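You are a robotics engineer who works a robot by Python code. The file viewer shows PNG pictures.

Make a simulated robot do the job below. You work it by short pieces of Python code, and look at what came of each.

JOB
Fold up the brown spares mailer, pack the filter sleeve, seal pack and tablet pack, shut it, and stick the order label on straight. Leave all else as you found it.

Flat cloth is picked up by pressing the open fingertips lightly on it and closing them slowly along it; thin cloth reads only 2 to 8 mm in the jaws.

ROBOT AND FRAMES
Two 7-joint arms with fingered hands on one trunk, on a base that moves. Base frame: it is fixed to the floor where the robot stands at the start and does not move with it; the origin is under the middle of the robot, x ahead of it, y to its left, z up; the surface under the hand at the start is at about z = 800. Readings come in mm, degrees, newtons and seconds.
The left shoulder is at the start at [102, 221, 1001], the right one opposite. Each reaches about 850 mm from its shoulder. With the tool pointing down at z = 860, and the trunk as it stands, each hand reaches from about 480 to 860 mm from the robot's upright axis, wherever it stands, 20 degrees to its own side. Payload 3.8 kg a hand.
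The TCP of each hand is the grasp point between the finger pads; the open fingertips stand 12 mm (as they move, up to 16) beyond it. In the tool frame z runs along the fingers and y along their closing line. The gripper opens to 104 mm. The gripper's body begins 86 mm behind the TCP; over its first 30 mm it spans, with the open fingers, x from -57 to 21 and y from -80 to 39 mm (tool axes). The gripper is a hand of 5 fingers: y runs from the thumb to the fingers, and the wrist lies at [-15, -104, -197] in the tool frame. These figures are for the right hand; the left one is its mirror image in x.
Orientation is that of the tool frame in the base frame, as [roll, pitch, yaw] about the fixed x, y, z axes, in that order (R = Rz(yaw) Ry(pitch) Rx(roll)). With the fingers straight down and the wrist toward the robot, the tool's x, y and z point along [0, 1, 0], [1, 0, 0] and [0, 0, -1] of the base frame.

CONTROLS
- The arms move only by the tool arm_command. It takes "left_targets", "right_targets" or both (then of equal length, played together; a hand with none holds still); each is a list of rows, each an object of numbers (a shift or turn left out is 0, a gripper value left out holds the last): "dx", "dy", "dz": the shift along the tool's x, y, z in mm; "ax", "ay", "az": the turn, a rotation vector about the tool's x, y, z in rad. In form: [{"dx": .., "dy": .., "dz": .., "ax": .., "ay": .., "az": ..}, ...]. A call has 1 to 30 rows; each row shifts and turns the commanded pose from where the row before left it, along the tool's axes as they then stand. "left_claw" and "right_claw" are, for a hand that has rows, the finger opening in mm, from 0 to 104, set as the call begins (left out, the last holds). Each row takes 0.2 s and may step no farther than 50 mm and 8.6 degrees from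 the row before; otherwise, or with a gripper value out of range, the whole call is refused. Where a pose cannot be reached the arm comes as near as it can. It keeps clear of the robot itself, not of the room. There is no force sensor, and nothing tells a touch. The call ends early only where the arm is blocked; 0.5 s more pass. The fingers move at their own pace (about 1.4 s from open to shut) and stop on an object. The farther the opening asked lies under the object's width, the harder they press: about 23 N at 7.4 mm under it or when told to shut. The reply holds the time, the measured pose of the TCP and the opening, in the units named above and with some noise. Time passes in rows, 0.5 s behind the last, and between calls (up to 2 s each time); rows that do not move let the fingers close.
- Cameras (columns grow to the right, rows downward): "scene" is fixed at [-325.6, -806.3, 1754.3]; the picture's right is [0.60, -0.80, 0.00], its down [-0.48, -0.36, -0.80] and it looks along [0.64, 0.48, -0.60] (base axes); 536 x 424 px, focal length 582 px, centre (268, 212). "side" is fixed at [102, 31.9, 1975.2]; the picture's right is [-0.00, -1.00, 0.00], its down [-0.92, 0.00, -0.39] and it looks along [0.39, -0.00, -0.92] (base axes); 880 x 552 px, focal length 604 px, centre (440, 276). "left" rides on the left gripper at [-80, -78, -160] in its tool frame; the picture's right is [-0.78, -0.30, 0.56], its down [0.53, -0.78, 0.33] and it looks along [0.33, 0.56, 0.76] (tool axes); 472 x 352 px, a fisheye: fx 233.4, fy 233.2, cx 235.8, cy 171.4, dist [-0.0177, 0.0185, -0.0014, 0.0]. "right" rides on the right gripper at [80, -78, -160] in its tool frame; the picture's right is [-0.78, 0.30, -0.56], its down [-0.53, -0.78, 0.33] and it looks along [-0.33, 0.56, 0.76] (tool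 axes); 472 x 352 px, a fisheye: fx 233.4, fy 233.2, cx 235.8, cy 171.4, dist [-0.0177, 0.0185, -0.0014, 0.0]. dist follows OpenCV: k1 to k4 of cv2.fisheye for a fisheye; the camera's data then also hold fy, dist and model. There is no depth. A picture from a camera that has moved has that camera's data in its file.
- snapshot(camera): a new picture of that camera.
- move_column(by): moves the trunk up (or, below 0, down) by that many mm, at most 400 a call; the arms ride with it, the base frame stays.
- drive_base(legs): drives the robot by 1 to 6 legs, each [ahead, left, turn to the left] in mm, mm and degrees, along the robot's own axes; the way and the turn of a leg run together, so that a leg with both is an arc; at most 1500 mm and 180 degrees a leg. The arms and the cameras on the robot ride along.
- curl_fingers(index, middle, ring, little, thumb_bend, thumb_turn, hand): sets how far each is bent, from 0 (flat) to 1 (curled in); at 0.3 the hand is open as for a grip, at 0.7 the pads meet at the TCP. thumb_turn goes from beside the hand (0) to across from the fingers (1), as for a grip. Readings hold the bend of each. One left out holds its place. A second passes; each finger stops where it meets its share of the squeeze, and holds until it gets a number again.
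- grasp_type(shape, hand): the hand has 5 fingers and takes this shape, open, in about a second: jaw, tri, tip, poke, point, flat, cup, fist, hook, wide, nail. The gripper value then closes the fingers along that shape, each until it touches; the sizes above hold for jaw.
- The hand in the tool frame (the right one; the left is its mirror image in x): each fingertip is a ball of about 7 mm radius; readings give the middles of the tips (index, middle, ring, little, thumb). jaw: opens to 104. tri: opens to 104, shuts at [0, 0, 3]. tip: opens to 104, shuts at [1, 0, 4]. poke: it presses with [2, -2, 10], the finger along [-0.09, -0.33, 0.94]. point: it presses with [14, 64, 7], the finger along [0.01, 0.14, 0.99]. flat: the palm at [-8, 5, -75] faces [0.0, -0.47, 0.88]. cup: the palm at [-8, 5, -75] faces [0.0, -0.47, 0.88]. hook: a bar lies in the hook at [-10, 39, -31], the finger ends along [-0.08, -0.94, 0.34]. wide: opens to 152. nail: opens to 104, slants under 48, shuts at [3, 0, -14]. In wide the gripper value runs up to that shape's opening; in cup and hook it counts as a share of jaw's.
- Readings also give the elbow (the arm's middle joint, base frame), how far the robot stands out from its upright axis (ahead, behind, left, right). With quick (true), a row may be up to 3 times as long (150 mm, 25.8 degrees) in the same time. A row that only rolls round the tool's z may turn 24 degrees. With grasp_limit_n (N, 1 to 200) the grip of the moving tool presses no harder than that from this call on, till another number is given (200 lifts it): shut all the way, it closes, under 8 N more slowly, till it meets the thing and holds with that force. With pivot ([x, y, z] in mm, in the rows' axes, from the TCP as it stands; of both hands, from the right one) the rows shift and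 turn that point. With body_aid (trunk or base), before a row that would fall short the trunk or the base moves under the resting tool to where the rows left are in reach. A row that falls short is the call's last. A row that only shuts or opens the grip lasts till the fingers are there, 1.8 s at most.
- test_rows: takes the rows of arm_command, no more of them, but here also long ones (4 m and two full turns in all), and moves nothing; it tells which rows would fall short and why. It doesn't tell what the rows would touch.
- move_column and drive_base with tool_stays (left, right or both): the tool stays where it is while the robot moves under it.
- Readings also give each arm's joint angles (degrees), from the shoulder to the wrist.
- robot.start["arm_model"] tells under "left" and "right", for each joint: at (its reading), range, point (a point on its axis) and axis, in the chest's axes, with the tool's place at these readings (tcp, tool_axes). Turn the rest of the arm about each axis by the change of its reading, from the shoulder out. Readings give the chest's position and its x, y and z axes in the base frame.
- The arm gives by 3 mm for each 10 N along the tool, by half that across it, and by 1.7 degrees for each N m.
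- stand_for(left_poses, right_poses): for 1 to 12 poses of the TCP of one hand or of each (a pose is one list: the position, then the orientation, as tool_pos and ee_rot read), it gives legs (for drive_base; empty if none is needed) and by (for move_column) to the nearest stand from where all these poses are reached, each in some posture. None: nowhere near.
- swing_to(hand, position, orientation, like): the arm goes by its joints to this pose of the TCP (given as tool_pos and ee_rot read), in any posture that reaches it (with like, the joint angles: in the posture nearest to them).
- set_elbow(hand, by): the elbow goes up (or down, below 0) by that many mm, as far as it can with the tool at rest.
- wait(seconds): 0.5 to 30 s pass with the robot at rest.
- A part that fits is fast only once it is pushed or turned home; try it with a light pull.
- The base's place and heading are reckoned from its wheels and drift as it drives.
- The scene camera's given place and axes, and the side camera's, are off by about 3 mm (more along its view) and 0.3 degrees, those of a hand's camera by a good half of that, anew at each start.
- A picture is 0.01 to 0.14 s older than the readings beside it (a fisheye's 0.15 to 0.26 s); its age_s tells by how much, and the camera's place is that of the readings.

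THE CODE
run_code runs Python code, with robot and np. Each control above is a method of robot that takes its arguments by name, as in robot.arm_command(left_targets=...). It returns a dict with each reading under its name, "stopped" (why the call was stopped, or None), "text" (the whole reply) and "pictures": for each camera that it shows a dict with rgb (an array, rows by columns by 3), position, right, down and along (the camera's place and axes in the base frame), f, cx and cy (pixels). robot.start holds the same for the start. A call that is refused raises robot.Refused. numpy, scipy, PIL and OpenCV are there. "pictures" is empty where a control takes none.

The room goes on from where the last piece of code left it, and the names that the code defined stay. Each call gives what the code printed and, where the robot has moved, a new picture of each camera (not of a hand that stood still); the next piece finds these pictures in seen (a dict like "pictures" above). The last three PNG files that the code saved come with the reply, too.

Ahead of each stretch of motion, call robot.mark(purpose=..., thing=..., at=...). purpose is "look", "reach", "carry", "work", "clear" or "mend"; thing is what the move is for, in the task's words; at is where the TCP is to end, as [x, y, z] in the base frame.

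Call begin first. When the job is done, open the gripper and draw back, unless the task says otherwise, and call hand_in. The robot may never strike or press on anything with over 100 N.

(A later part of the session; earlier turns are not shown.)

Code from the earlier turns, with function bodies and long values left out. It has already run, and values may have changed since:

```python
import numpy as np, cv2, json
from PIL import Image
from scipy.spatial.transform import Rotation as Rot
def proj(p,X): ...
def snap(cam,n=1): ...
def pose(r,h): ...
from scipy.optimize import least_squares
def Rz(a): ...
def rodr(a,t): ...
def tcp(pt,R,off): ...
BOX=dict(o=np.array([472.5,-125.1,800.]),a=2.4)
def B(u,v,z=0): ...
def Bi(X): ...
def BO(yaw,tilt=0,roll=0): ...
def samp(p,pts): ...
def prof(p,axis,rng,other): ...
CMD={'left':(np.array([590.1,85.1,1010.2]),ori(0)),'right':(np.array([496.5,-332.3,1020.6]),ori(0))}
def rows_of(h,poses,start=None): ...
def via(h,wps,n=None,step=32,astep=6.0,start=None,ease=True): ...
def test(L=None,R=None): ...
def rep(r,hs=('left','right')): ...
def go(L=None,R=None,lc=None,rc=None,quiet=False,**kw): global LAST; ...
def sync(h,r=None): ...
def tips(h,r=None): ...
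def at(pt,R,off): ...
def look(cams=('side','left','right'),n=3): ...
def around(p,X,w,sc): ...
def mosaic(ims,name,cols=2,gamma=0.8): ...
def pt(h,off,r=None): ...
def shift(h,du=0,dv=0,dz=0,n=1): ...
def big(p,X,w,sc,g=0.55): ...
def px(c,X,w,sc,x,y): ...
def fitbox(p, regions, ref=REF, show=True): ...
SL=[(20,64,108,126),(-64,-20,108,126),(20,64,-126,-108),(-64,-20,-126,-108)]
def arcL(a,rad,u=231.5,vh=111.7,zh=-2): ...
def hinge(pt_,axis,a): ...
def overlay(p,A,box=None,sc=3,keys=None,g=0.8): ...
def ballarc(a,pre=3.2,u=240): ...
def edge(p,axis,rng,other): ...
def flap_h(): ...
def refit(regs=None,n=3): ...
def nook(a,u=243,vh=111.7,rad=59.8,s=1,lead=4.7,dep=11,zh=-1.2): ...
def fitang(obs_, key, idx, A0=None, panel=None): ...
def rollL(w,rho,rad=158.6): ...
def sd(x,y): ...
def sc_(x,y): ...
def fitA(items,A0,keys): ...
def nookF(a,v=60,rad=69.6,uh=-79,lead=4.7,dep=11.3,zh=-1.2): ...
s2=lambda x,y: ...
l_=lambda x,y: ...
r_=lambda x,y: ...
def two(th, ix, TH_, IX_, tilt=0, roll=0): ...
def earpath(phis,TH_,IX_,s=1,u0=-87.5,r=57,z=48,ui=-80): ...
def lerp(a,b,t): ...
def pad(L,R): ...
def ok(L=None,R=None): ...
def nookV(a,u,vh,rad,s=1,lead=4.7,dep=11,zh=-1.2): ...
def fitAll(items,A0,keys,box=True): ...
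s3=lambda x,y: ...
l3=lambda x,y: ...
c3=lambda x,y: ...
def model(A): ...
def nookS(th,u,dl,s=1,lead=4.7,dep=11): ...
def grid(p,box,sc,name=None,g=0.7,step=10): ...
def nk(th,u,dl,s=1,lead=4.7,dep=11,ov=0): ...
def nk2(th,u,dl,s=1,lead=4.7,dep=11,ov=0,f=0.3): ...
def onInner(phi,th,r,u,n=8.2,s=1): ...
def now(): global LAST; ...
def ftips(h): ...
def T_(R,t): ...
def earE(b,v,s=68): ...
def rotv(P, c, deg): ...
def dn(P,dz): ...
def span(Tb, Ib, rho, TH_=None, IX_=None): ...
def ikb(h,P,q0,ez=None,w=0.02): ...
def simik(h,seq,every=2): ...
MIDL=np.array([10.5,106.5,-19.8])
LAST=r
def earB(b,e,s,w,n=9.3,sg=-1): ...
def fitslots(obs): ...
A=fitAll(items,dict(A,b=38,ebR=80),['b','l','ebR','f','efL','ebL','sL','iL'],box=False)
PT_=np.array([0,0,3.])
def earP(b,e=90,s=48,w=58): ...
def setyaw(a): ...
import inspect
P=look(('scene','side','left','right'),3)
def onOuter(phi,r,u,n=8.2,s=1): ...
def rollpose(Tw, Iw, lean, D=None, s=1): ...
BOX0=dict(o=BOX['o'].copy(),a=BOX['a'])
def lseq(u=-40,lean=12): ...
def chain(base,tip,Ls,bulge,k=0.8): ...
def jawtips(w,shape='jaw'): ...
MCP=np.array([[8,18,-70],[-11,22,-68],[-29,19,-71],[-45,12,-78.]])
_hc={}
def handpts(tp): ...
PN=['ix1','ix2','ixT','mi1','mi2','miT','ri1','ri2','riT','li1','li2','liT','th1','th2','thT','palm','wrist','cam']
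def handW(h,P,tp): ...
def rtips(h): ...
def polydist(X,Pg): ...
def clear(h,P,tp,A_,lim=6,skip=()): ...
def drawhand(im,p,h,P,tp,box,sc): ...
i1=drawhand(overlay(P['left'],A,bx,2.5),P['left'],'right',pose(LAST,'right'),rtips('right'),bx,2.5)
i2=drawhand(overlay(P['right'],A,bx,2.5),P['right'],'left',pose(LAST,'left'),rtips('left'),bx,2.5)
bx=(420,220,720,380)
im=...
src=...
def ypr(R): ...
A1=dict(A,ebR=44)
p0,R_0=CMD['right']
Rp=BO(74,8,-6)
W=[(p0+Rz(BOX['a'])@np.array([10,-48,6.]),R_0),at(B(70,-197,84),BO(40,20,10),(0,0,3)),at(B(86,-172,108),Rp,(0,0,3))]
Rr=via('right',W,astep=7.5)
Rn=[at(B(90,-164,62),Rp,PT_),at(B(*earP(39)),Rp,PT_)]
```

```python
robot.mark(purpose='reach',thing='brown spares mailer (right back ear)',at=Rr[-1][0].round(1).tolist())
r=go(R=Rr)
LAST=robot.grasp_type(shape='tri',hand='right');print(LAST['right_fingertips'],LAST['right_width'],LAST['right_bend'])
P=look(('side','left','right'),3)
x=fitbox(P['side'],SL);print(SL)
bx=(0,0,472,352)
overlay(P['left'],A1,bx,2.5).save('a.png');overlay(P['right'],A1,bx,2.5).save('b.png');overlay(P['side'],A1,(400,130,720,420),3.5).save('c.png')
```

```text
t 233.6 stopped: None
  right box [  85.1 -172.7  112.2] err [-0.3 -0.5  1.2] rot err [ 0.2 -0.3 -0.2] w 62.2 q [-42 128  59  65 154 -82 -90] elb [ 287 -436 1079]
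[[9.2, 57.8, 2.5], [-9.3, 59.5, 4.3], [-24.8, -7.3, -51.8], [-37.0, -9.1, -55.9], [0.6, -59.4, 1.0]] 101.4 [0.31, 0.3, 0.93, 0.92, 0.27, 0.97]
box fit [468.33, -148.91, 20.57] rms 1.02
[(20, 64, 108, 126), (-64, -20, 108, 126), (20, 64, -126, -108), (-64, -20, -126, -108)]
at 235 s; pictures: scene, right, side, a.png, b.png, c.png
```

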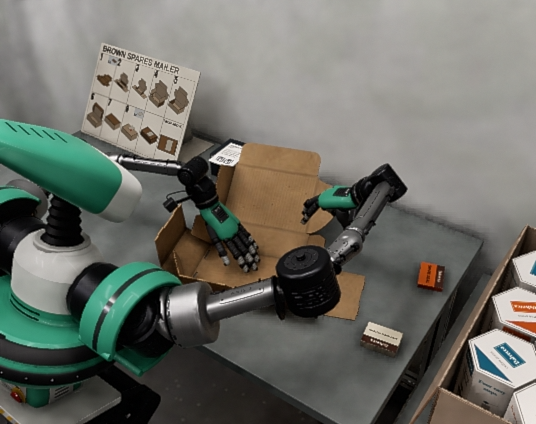

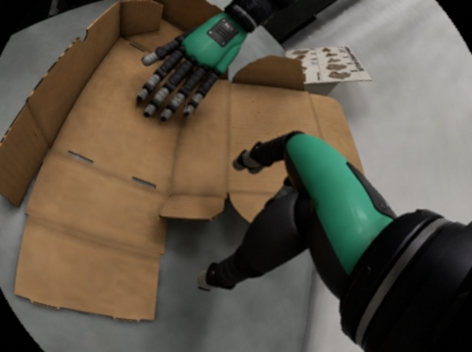

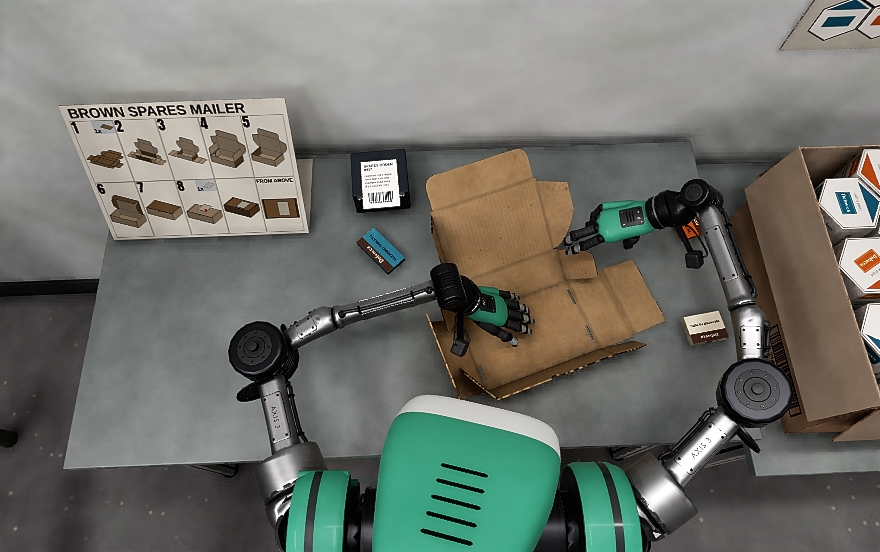

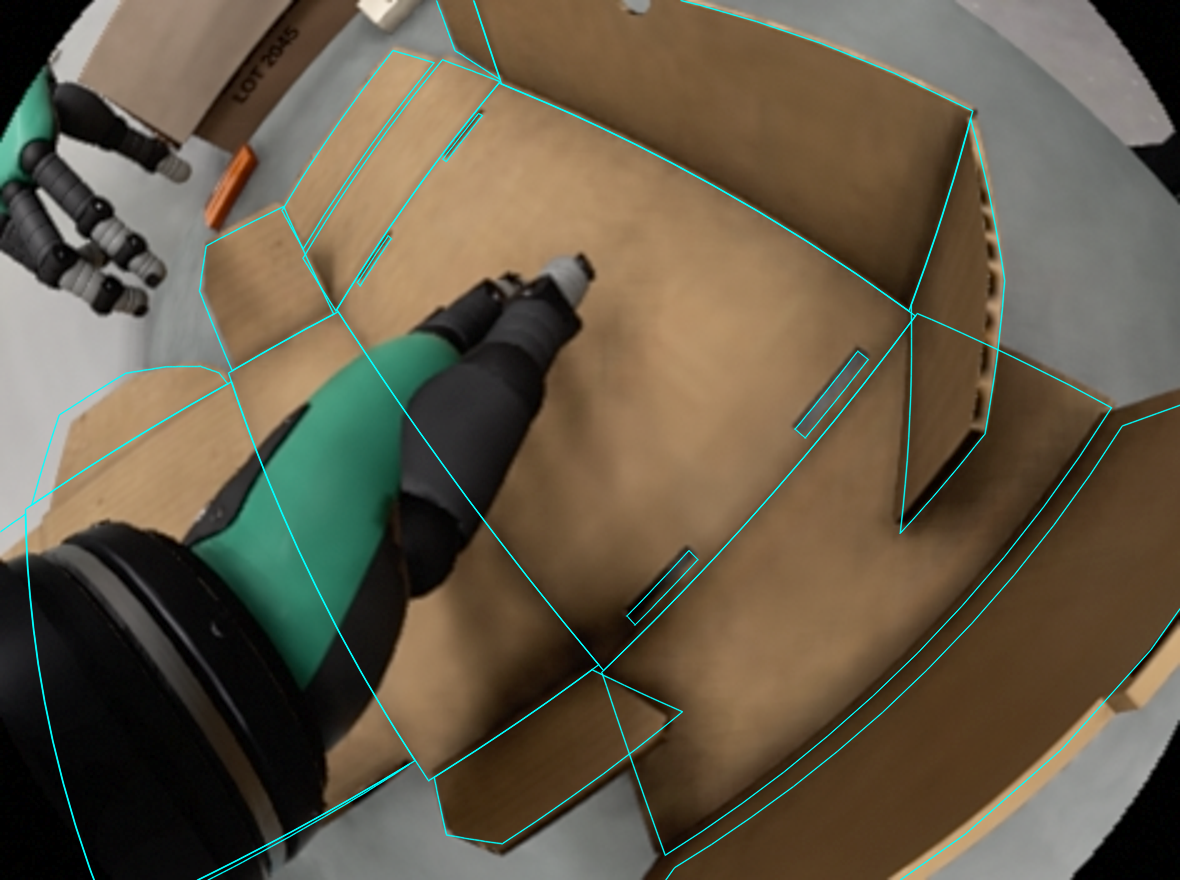

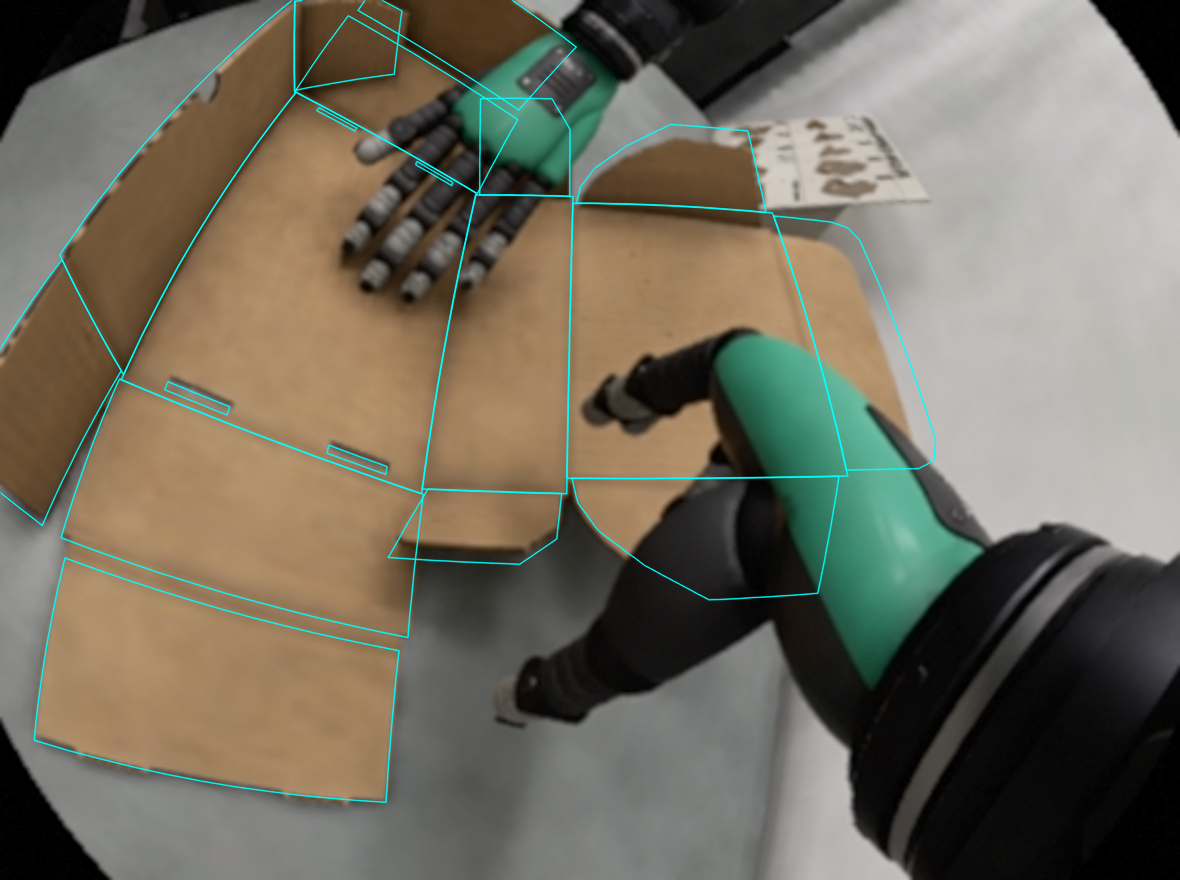

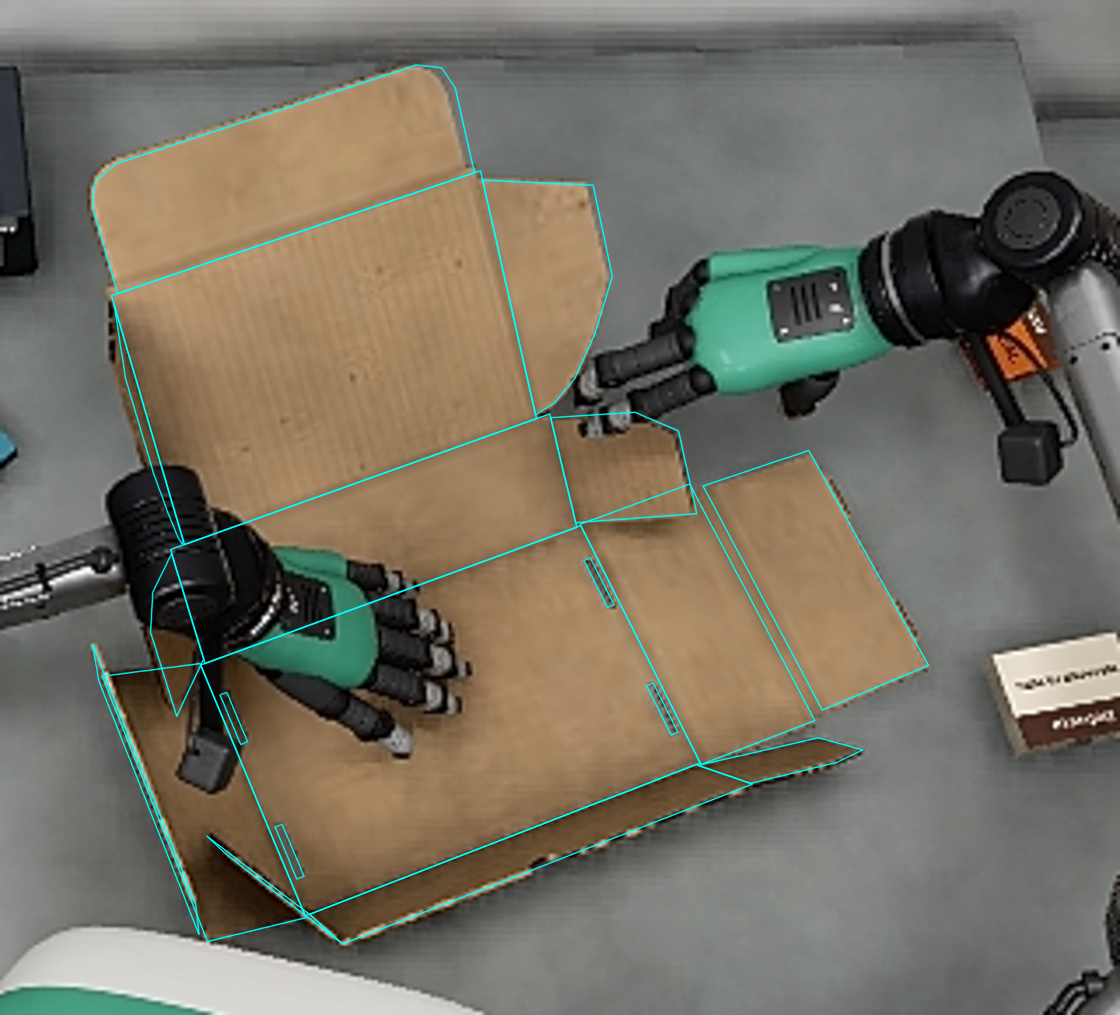

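```python
def jawtips(w,shape='jaw'):
    t=w/104;O=np.array([[6,59,3],[-11,59,4],[-28,60,0],[-43,57,-19],[0,-60,2.]]);S=np.array([[6,7,4],[-11,7,4],[-27,8,0],[-42,10,-12],[0,-8,3.]])
    X=S+(O-S)*t
    if shape=='tri': X[2]=(-24.8,-7.3,-51.8);X[3]=(-37,-9.1,-55.9);X[0,0]=9;X[1,0]=-9
    return X
A.update(b=36,ebR=46)
W=[at(B(92,-158,84),Rp,PT_),at(B(92,-154,62),Rp,PT_),at(B(88,-138,66),Rp,PT_),at(B(*(earP(38,88)+[-1,0,-1])),Rp,PT_)]
Rr=via('right',W,step=16)
for i,Pq in enumerate(Rr): print(i,Bi(Pq[0]).round(0),Bi(Pq[0]+Pq[1]@[0,-32,3]).round(0),clear('right',Pq,jawtips(max(50,104-15*(i+1)),'tri'),A,4))
print(earB(37,65,48,58,8.2))
```

```text
0 [  88. -167.  104.] [  80. -197.   97.] []
1 [  91. -161.   95.] [  82. -191.   87.] []
2 [  92. -157.   80.] [  84. -187.   72.] []
3 [  92. -154.   65.] [  83. -184.   58.] []
4 [  88. -140.   68.] [  80. -170.   61.] [(-7.1, 'ebR', 'thT')]
5 [  84. -130.   73.] [  76. -160.   65.] [(1.5, 'ebR', 'thT')]
6 [  80. -124.   77.] [  71. -154.   70.] []
[  87.8 -152.2   68.1]
at 235 s; pictures: none, as the robot has not moved
```

```python
def earP(b,e=90,s=50,w=55): return earB(b,e,s,w,n=1.15)
Pp=at(B(*(earP(37.5,87)+[0,0,-0.5])),Rp,PT_)
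W=[at(B(94,-160,84),Rp,PT_),at(B(96,-156,60),Rp,PT_),at(B(92,-140,63),Rp,PT_),Pp]
Rr=via('right',W,step=13)
for i,Pq in enumerate(Rr): print(i,Bi(Pq[0]).round(0),Bi(Pq[0]+Pq[1]@[0,-29,3]).round(0),clear('right',Pq,jawtips(max(44,104-15*(i+1)),'tri'),A,4))
robot.mark(purpose='reach',thing='brown spares mailer (right back ear)',at=Pp[0].round(1).tolist())
r=go(R=Rr,rc=44)
P=look(('right','left'),2)
r=go(R=[Pp],rc=0);print(r['right_fingertips'],r['right_bend']);print(tips('right'))
P2=look(('right','left'),2)
A2=dict(A,b=38,ebR=87)
mosaic([overlay(P['left'],dict(A2,ebR=68),(0,0,236,176),3),overlay(P['right'],dict(A2,ebR=68),(100,100,336,276),3),overlay(P2['left'],A2,(0,0,236,176),3),overlay(P2['right'],A2,(100,100,336,276),3)],'a.png',gamma=1)
```

```text
0 [  88. -168.  105.] [  81. -195.   98.] []
1 [  91. -164.   97.] [  84. -191.   90.] []
2 [  94. -160.   85.] [  86. -187.   78.] []
3 [  95. -158.   67.] [  87. -185.   60.] []
4 [  95. -151.   64.] [  87. -179.   57.] [(3.7, 'ebR', 'thT')]
5 [  91. -138.   67.] [  83. -165.   60.] [(-7.8, 'ebR', 'thT')]
6 [  88. -130.   71.] [  80. -158.   64.] [(1.0, 'ebR', 'thT')]
7 [  85. -125.   76.] [  77. -152.   69.] []
t 237.2 stopped: None
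  right box [  83.6 -123.9   77.1] err [-1.5  0.2  0.7] rot err [ 0.1 -0.3 -0.1] w 43.7 q [-43 126  58  78 152 -72 -87] elb [ 279 -443 1075]
t 240.1 stopped: None
  right box [  84.  -123.6   77.5] err [-1.2  0.6  1.1] rot err [ 0.2 -0.2  0.1] w 1.2 q [-43 126  59  78 152 -72 -87] elb [ 278 -445 1076]
[[6.9, -4.2, 1.0], [-9.0, 0.6, 4.7], [-26.0, -6.7, -61.3], [-35.9, -7.0, -67.2], [-1.6, -14.0, 1.7]] [0.73, 0.71, 0.99, 1.0, 0.62, 1.0]
[[  76.4 -125.6   75.2]
 [  93.4 -125.1   73.9]
 [  98.1 -143.9  139.7]
 [ 106.6 -147.7  146.5]
 [  82.  -137.2   74. ]]
at 240 s; pictures: scene, right, side, a.png
```

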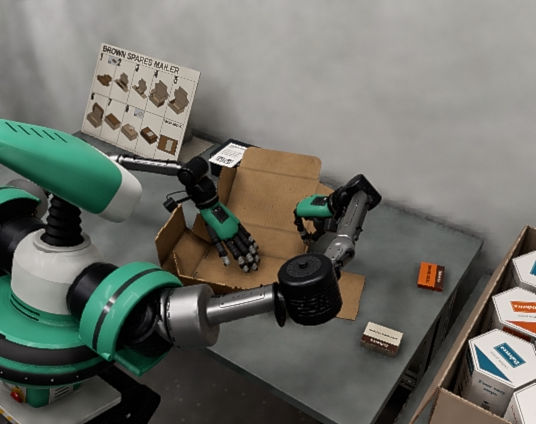

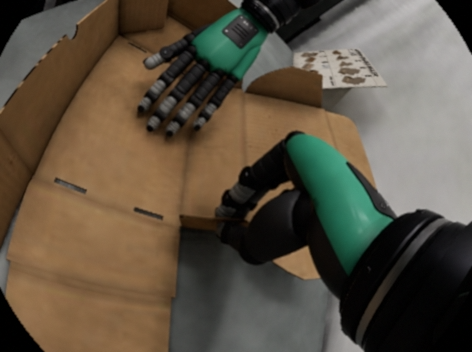

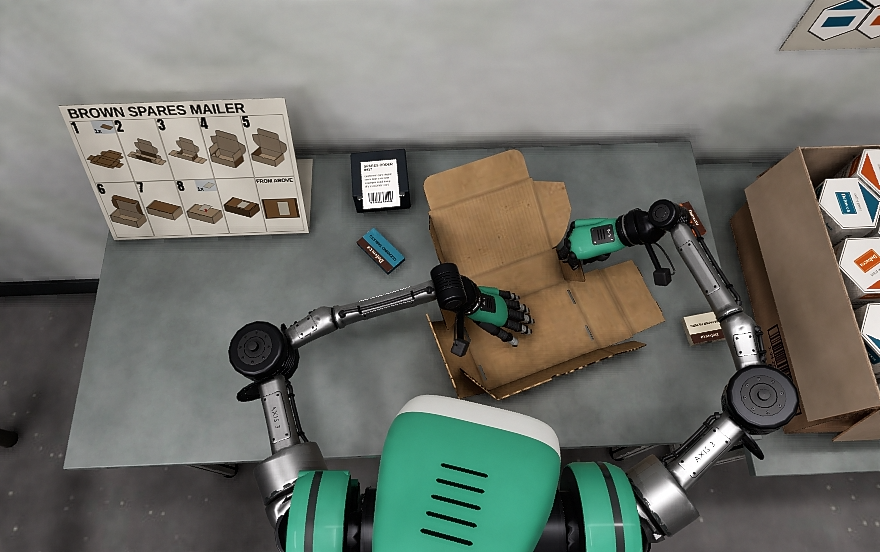

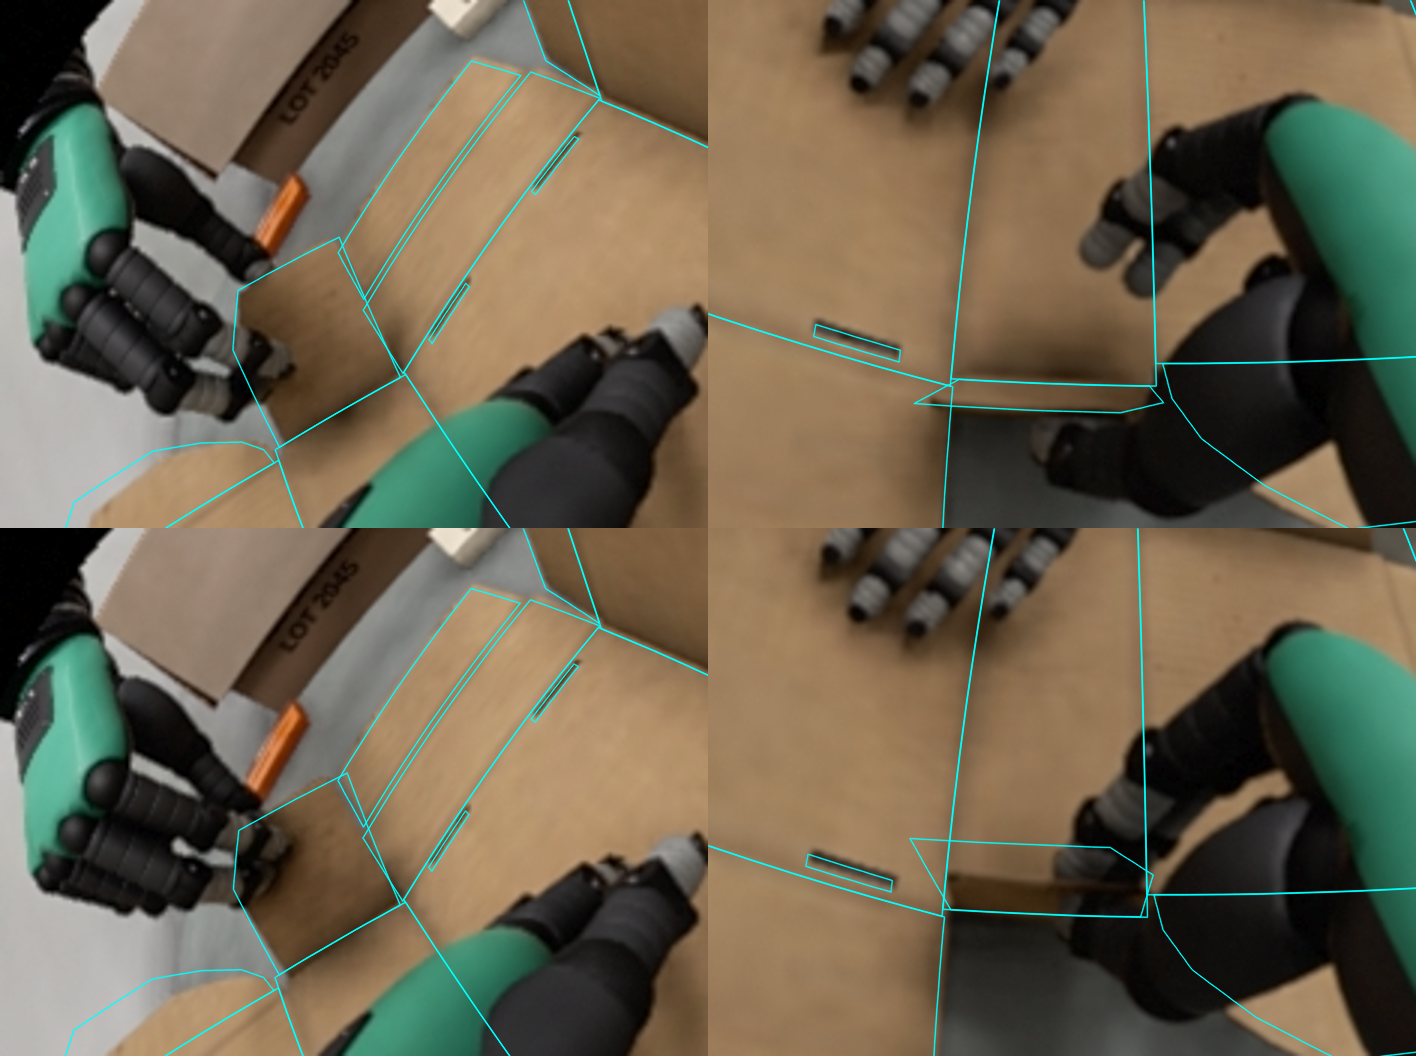

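```python
PG=np.array([-1.3,-8,2.3])
x=fitbox(snap('side',4),SL)
BOX['o']=np.array([x[0]+0.5,x[1]+0.8,800.]);BOX['a']=x[2]+0.1
print(pt('right',PG),pt('left',MIDL),Bi(CMD['left'][0]+CMD['left'][1]@MIDL))
pinb=Bi(CMD['left'][0]+CMD['left'][1]@MIDL);g0=Bi(CMD['right'][0]+CMD['right'][1]@PG)
BOX1=dict(o=BOX['o'].copy(),a=BOX['a'])
RL=CMD['left'][1];RR0=CMD['right'][1]
def setbox(o,a): BOX['o']=np.array([o[0],o[1],800.]);BOX['a']=a
def gp(b,e=90,dr=0,s=46.4,w=59.5):
    X=earB(b,e,s,w,1.15);d=np.array([X[0]-79,0,X[2]+1.15]);return X+d/np.linalg.norm(d)*dr
print(gp(35,79),g0)
tgt=((535,-110),8)
Ls=[];Rs=[]
n=7
for i in range(1,n+1):
    t=i/n;t=t-0.5*np.sin(2*np.pi*t)/(2*np.pi)
    o=BOX1['o'][:2]*(1-t)+np.array(tgt[0])*t;a=BOX1['a']*(1-t)+tgt[1]*t;setbox(o,a)
    Ls.append(at(B(pinb[0],pinb[1],pinb[2]+5.5),RL,MIDL))
    Rs.append(at(B(*(g0*(1-t)+gp(40,88)*t)),BO(74+8*t,8-3*t,-6),PG))
    print(i,clear('left',Ls[-1],rtips('left'),dict(A,b=40),8,skip=('base',)))
print(ok(Ls,Rs))
for b in (55,62,68): print(b,clear('left',Ls[-1],rtips('left'),dict(A,b=b),15,skip=('base',)))
setbox(BOX1['o'],BOX1['a'])
```

```text
box fit [468.29, -148.89, 20.56] rms 1.03
[  85.1 -130.4   74.2] [ 20.2 -12.9   7.1] [ 21.9 -10.8  -8. ]
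[  83.6 -132.8   74.3] [  86.  -131.4   73.2]
1 [(-6.5, 'table', 'miT')]
2 [(-6.5, 'table', 'miT')]
3 [(-6.5, 'table', 'miT')]
4 [(-6.5, 'table', 'miT')]
5 [(-6.5, 'table', 'miT')]
6 [(-6.5, 'table', 'miT')]
7 [(-6.5, 'table', 'miT')]
True
55 [(-6.5, 'table', 'miT'), (13.6, 'b', 'liT')]
62 [(-6.5, 'table', 'miT'), (12.0, 'b', 'liT')]
68 [(-6.5, 'table', 'miT'), (1.0, 'dL', 'wrist'), (10.5, 'b', 'liT')]
at 240 s; pictures: scene, side
```

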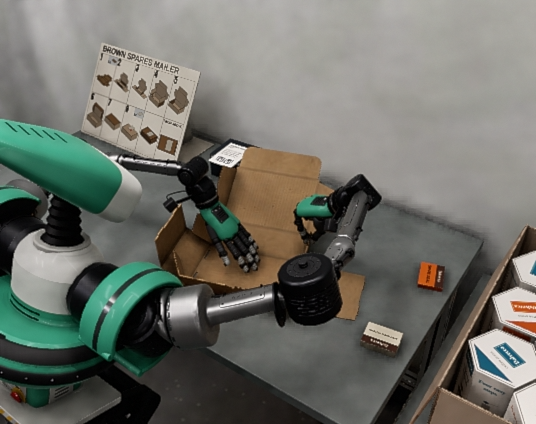

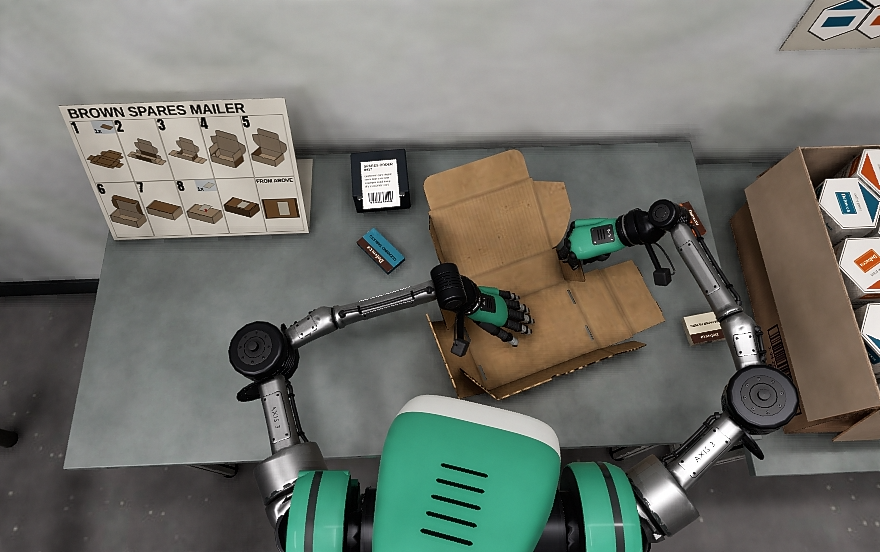

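```python
robot.mark(purpose='carry',thing='brown spares mailer',at=Rs[-1][0].round(1).tolist())
setbox(*tgt)
r=go(Ls,Rs);print(pt('right',PG),pt('left',MIDL),r['right_fingertips'],r['right_width'])
P=look(('side','left','right'),3)
x=fitbox(P['side'],SL)
setbox((x[0]+0.5,x[1]+0.8),x[2]+0.1)
print(pt('right',PG),pt('left',MIDL))
A.update(b=40,ebR=88)
bx=(0,0,472,352)
overlay(P['left'],A,bx,2.5).save('a.png');overlay(P['right'],A,bx,2.5).save('b.png');overlay(P['side'],A,(380,110,700,400),3.5).save('c.png')
```

```text
t 242.2 stopped: None
  left box [17.9 95.2 12.9] err [-1.3 -2.7  7. ] rot err [-2.6 -0.6 -0.6] w 0.0 q [106  26 -82  90  97 -75 -25] elb [378 323 986]
  right box [  75.3 -113.6   77.8] err [-0.9  1.9 -0.4] rot err [ 0.2 -0.2 -0.1] w 0.9 q [-44 132  59  73 151 -68 -82] elb [ 302 -418 1085]
[  75.8 -121.5   74.9] [ 19.  -13.5   9.5] [[7.2, -2.7, 1.5], [-9.5, -0.7, 3.5], [-25.0, -4.2, -64.4], [-36.3, -4.3, -71.1], [0.6, -15.1, 1.4]] 0.9
box fit [530.42, -107.01, 5.44] rms 1.13
[  84.6 -122.3   74.9] [ 23.2 -16.9   9.5]
at 242 s; pictures: scene, right, left, side, a.png, b.png, c.png
```

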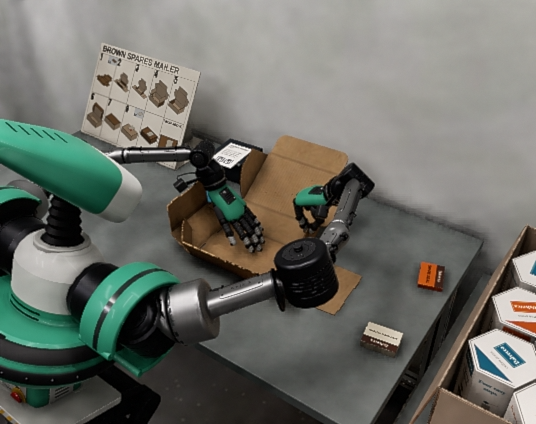

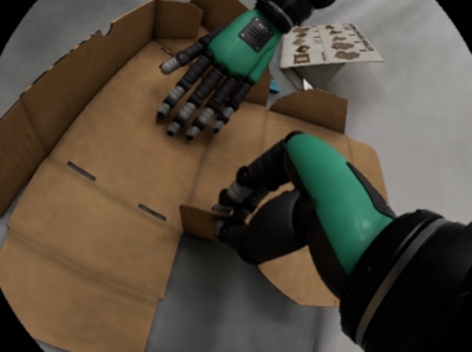

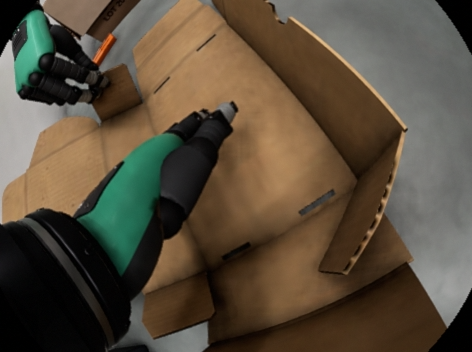

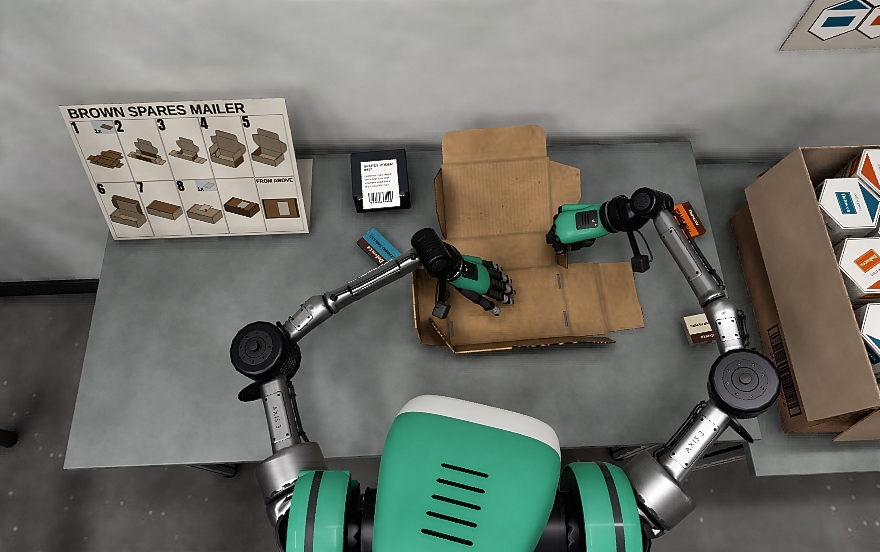

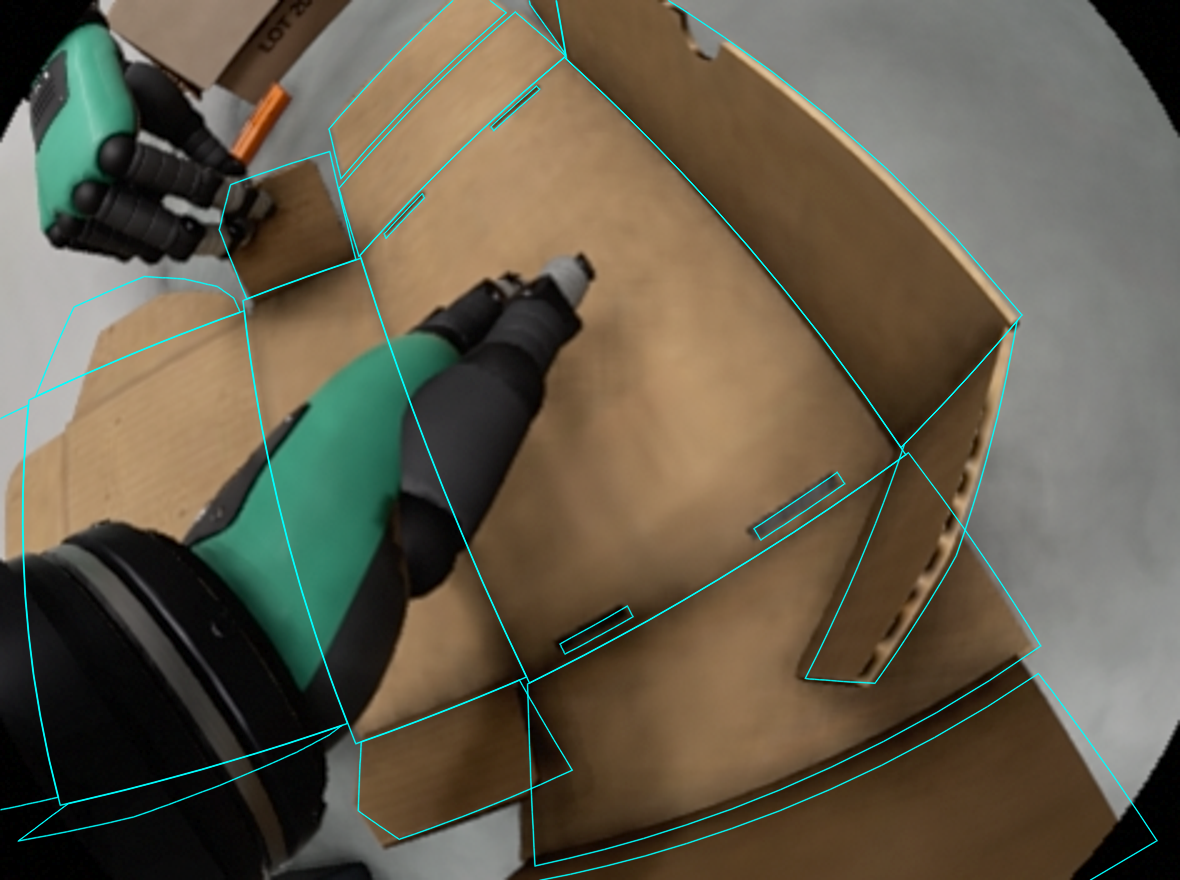

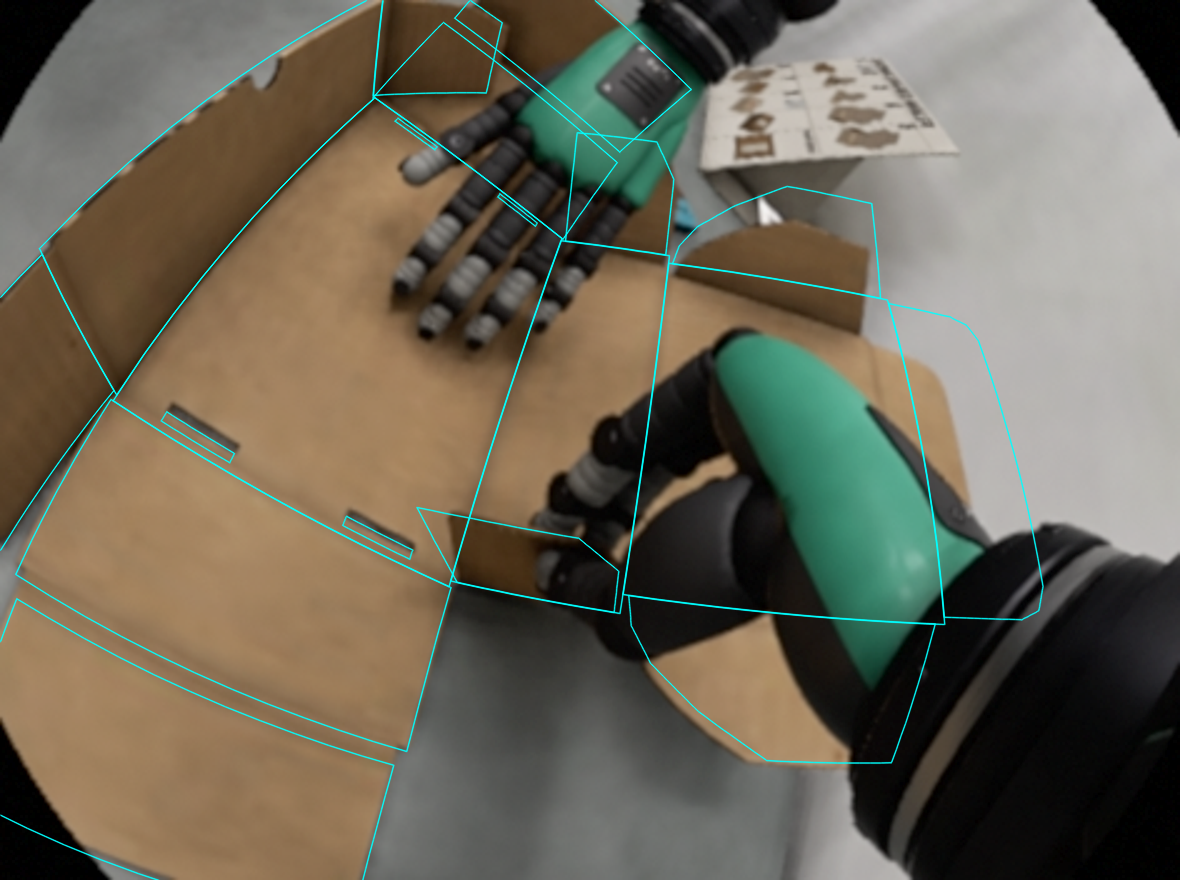

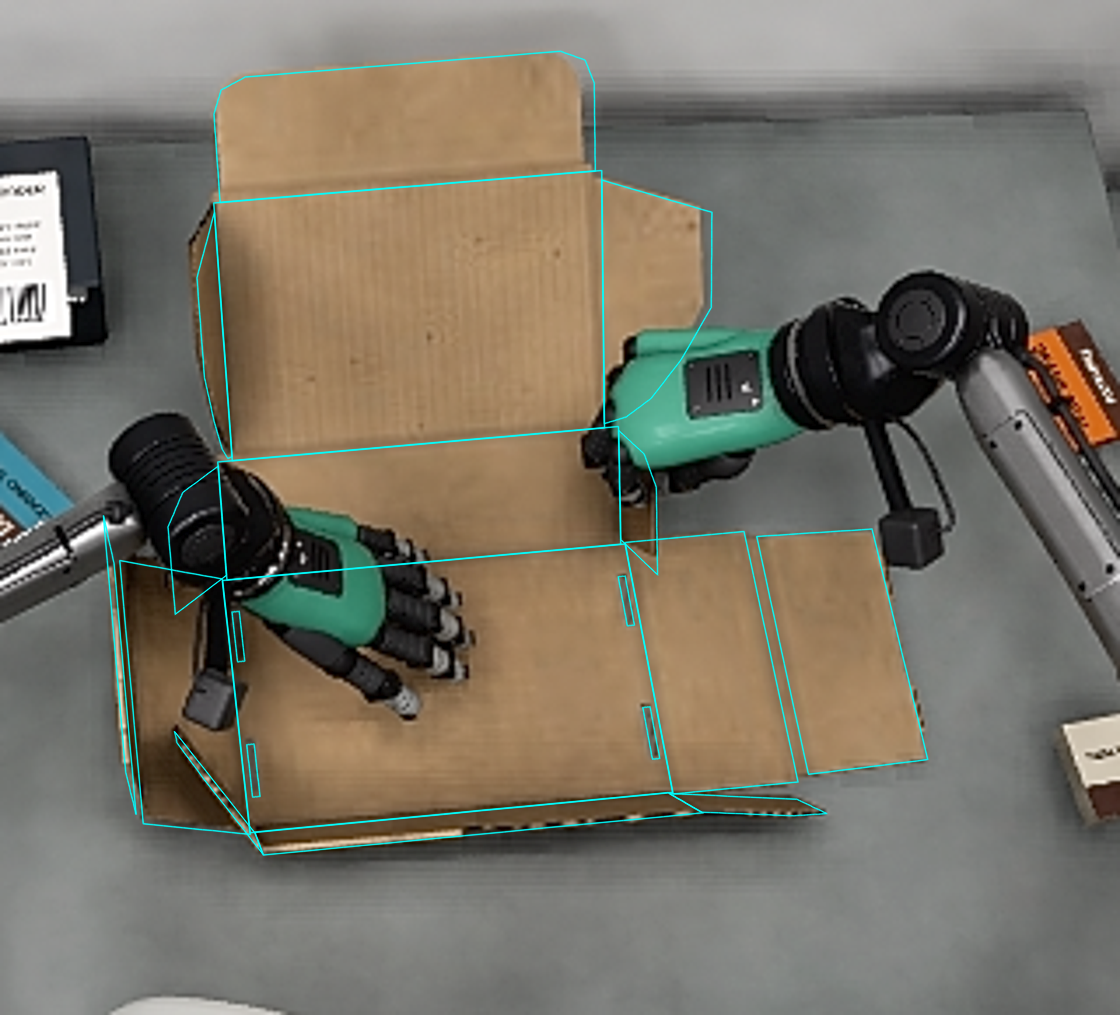

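```python
SG=dict(s=46.2,w=60.3)
g=Bi(CMD['right'][0]+CMD['right'][1]@PG);print(g,ypr(CMD['right'][1]),gp(33,88,0,**SG))
Rs=[at(B(*gp(b,e,dr,**SG)),BO(85,4,ro),PG) for b,e,dr,ro in ((35,89,-3,-7),(39,90,-5,-9),(45,91,-6,-12),(52,92,-6.5,-15),(58,92,-7,-18),(62,92,-7,-20),(63,92,-7,-20.5))]
Ls=shift('left',dz=-3,n=2)
for Pq,b in zip(Rs,(35,39,45,52,58,62,63)): print(clear('right',Pq,rtips('right'),dict(A,b=b),8,skip=('ebR',)))
if ok(Ls,Rs):
    robot.mark(purpose='work',thing='brown spares mailer (back wall)',at=Rs[-1][0].round(1).tolist())
    r=go(Ls,Rs);print(r['right_fingertips'],r['right_width'])
    P=look(('side','left','right'),3)
    x=fitbox(P['side'],SL);setbox((x[0]+0.5,x[1]+0.8),x[2]+0.1)
    print(pt('right',PG),tips('right')[[0,1,4]],pt('left',MIDL))
    A.update(b=61,ebR=92)
    overlay(P['left'],A,bx,2.5).save('a.png');overlay(P['right'],A,bx,2.5).save('b.png');overlay(P['side'],A,(380,110,700,400),3.5).save('c.png')
```

```text
[  85.3 -124.3   75.3] [84.5  5.  -6. ] [  84.9 -123.6   75.7]
[]
[]
[]
[]
[]
[]
[]
t 244.1 stopped: None
  left box [18.7 94.   9.7] err [-0.3 -0.3  6.8] rot err [-2.9 -0.8 -0.5] w 0.0 q [106  27 -81  90  97 -74 -25] elb [375 324 988]
  right box [  47.7 -110.2   70.5] err [-0.3  1.1  6. ] rot err [-0.4 -0.9  0.3] w 1.0 q [-36 117  55  99 137 -51 -80] elb [ 239 -471 1073]
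[[6.1, -3.3, 2.2], [-9.3, -2.0, 2.3], [-25.0, -4.2, -64.4], [-36.3, -4.3, -71.1], [0.3, -14.1, 2.1]] 1.0
box fit [526.67, -107.15, 5.22] rms 1.15
[  53.3 -118.2   68.3] [[  46.7 -112.9   66. ]
 [  61.1 -113.    71.6]
 [  51.2 -124.2   67.5]] [ 28.7 -14.7   6.8]
at 244 s; pictures: scene, right, side, a.png, b.png, c.png
```

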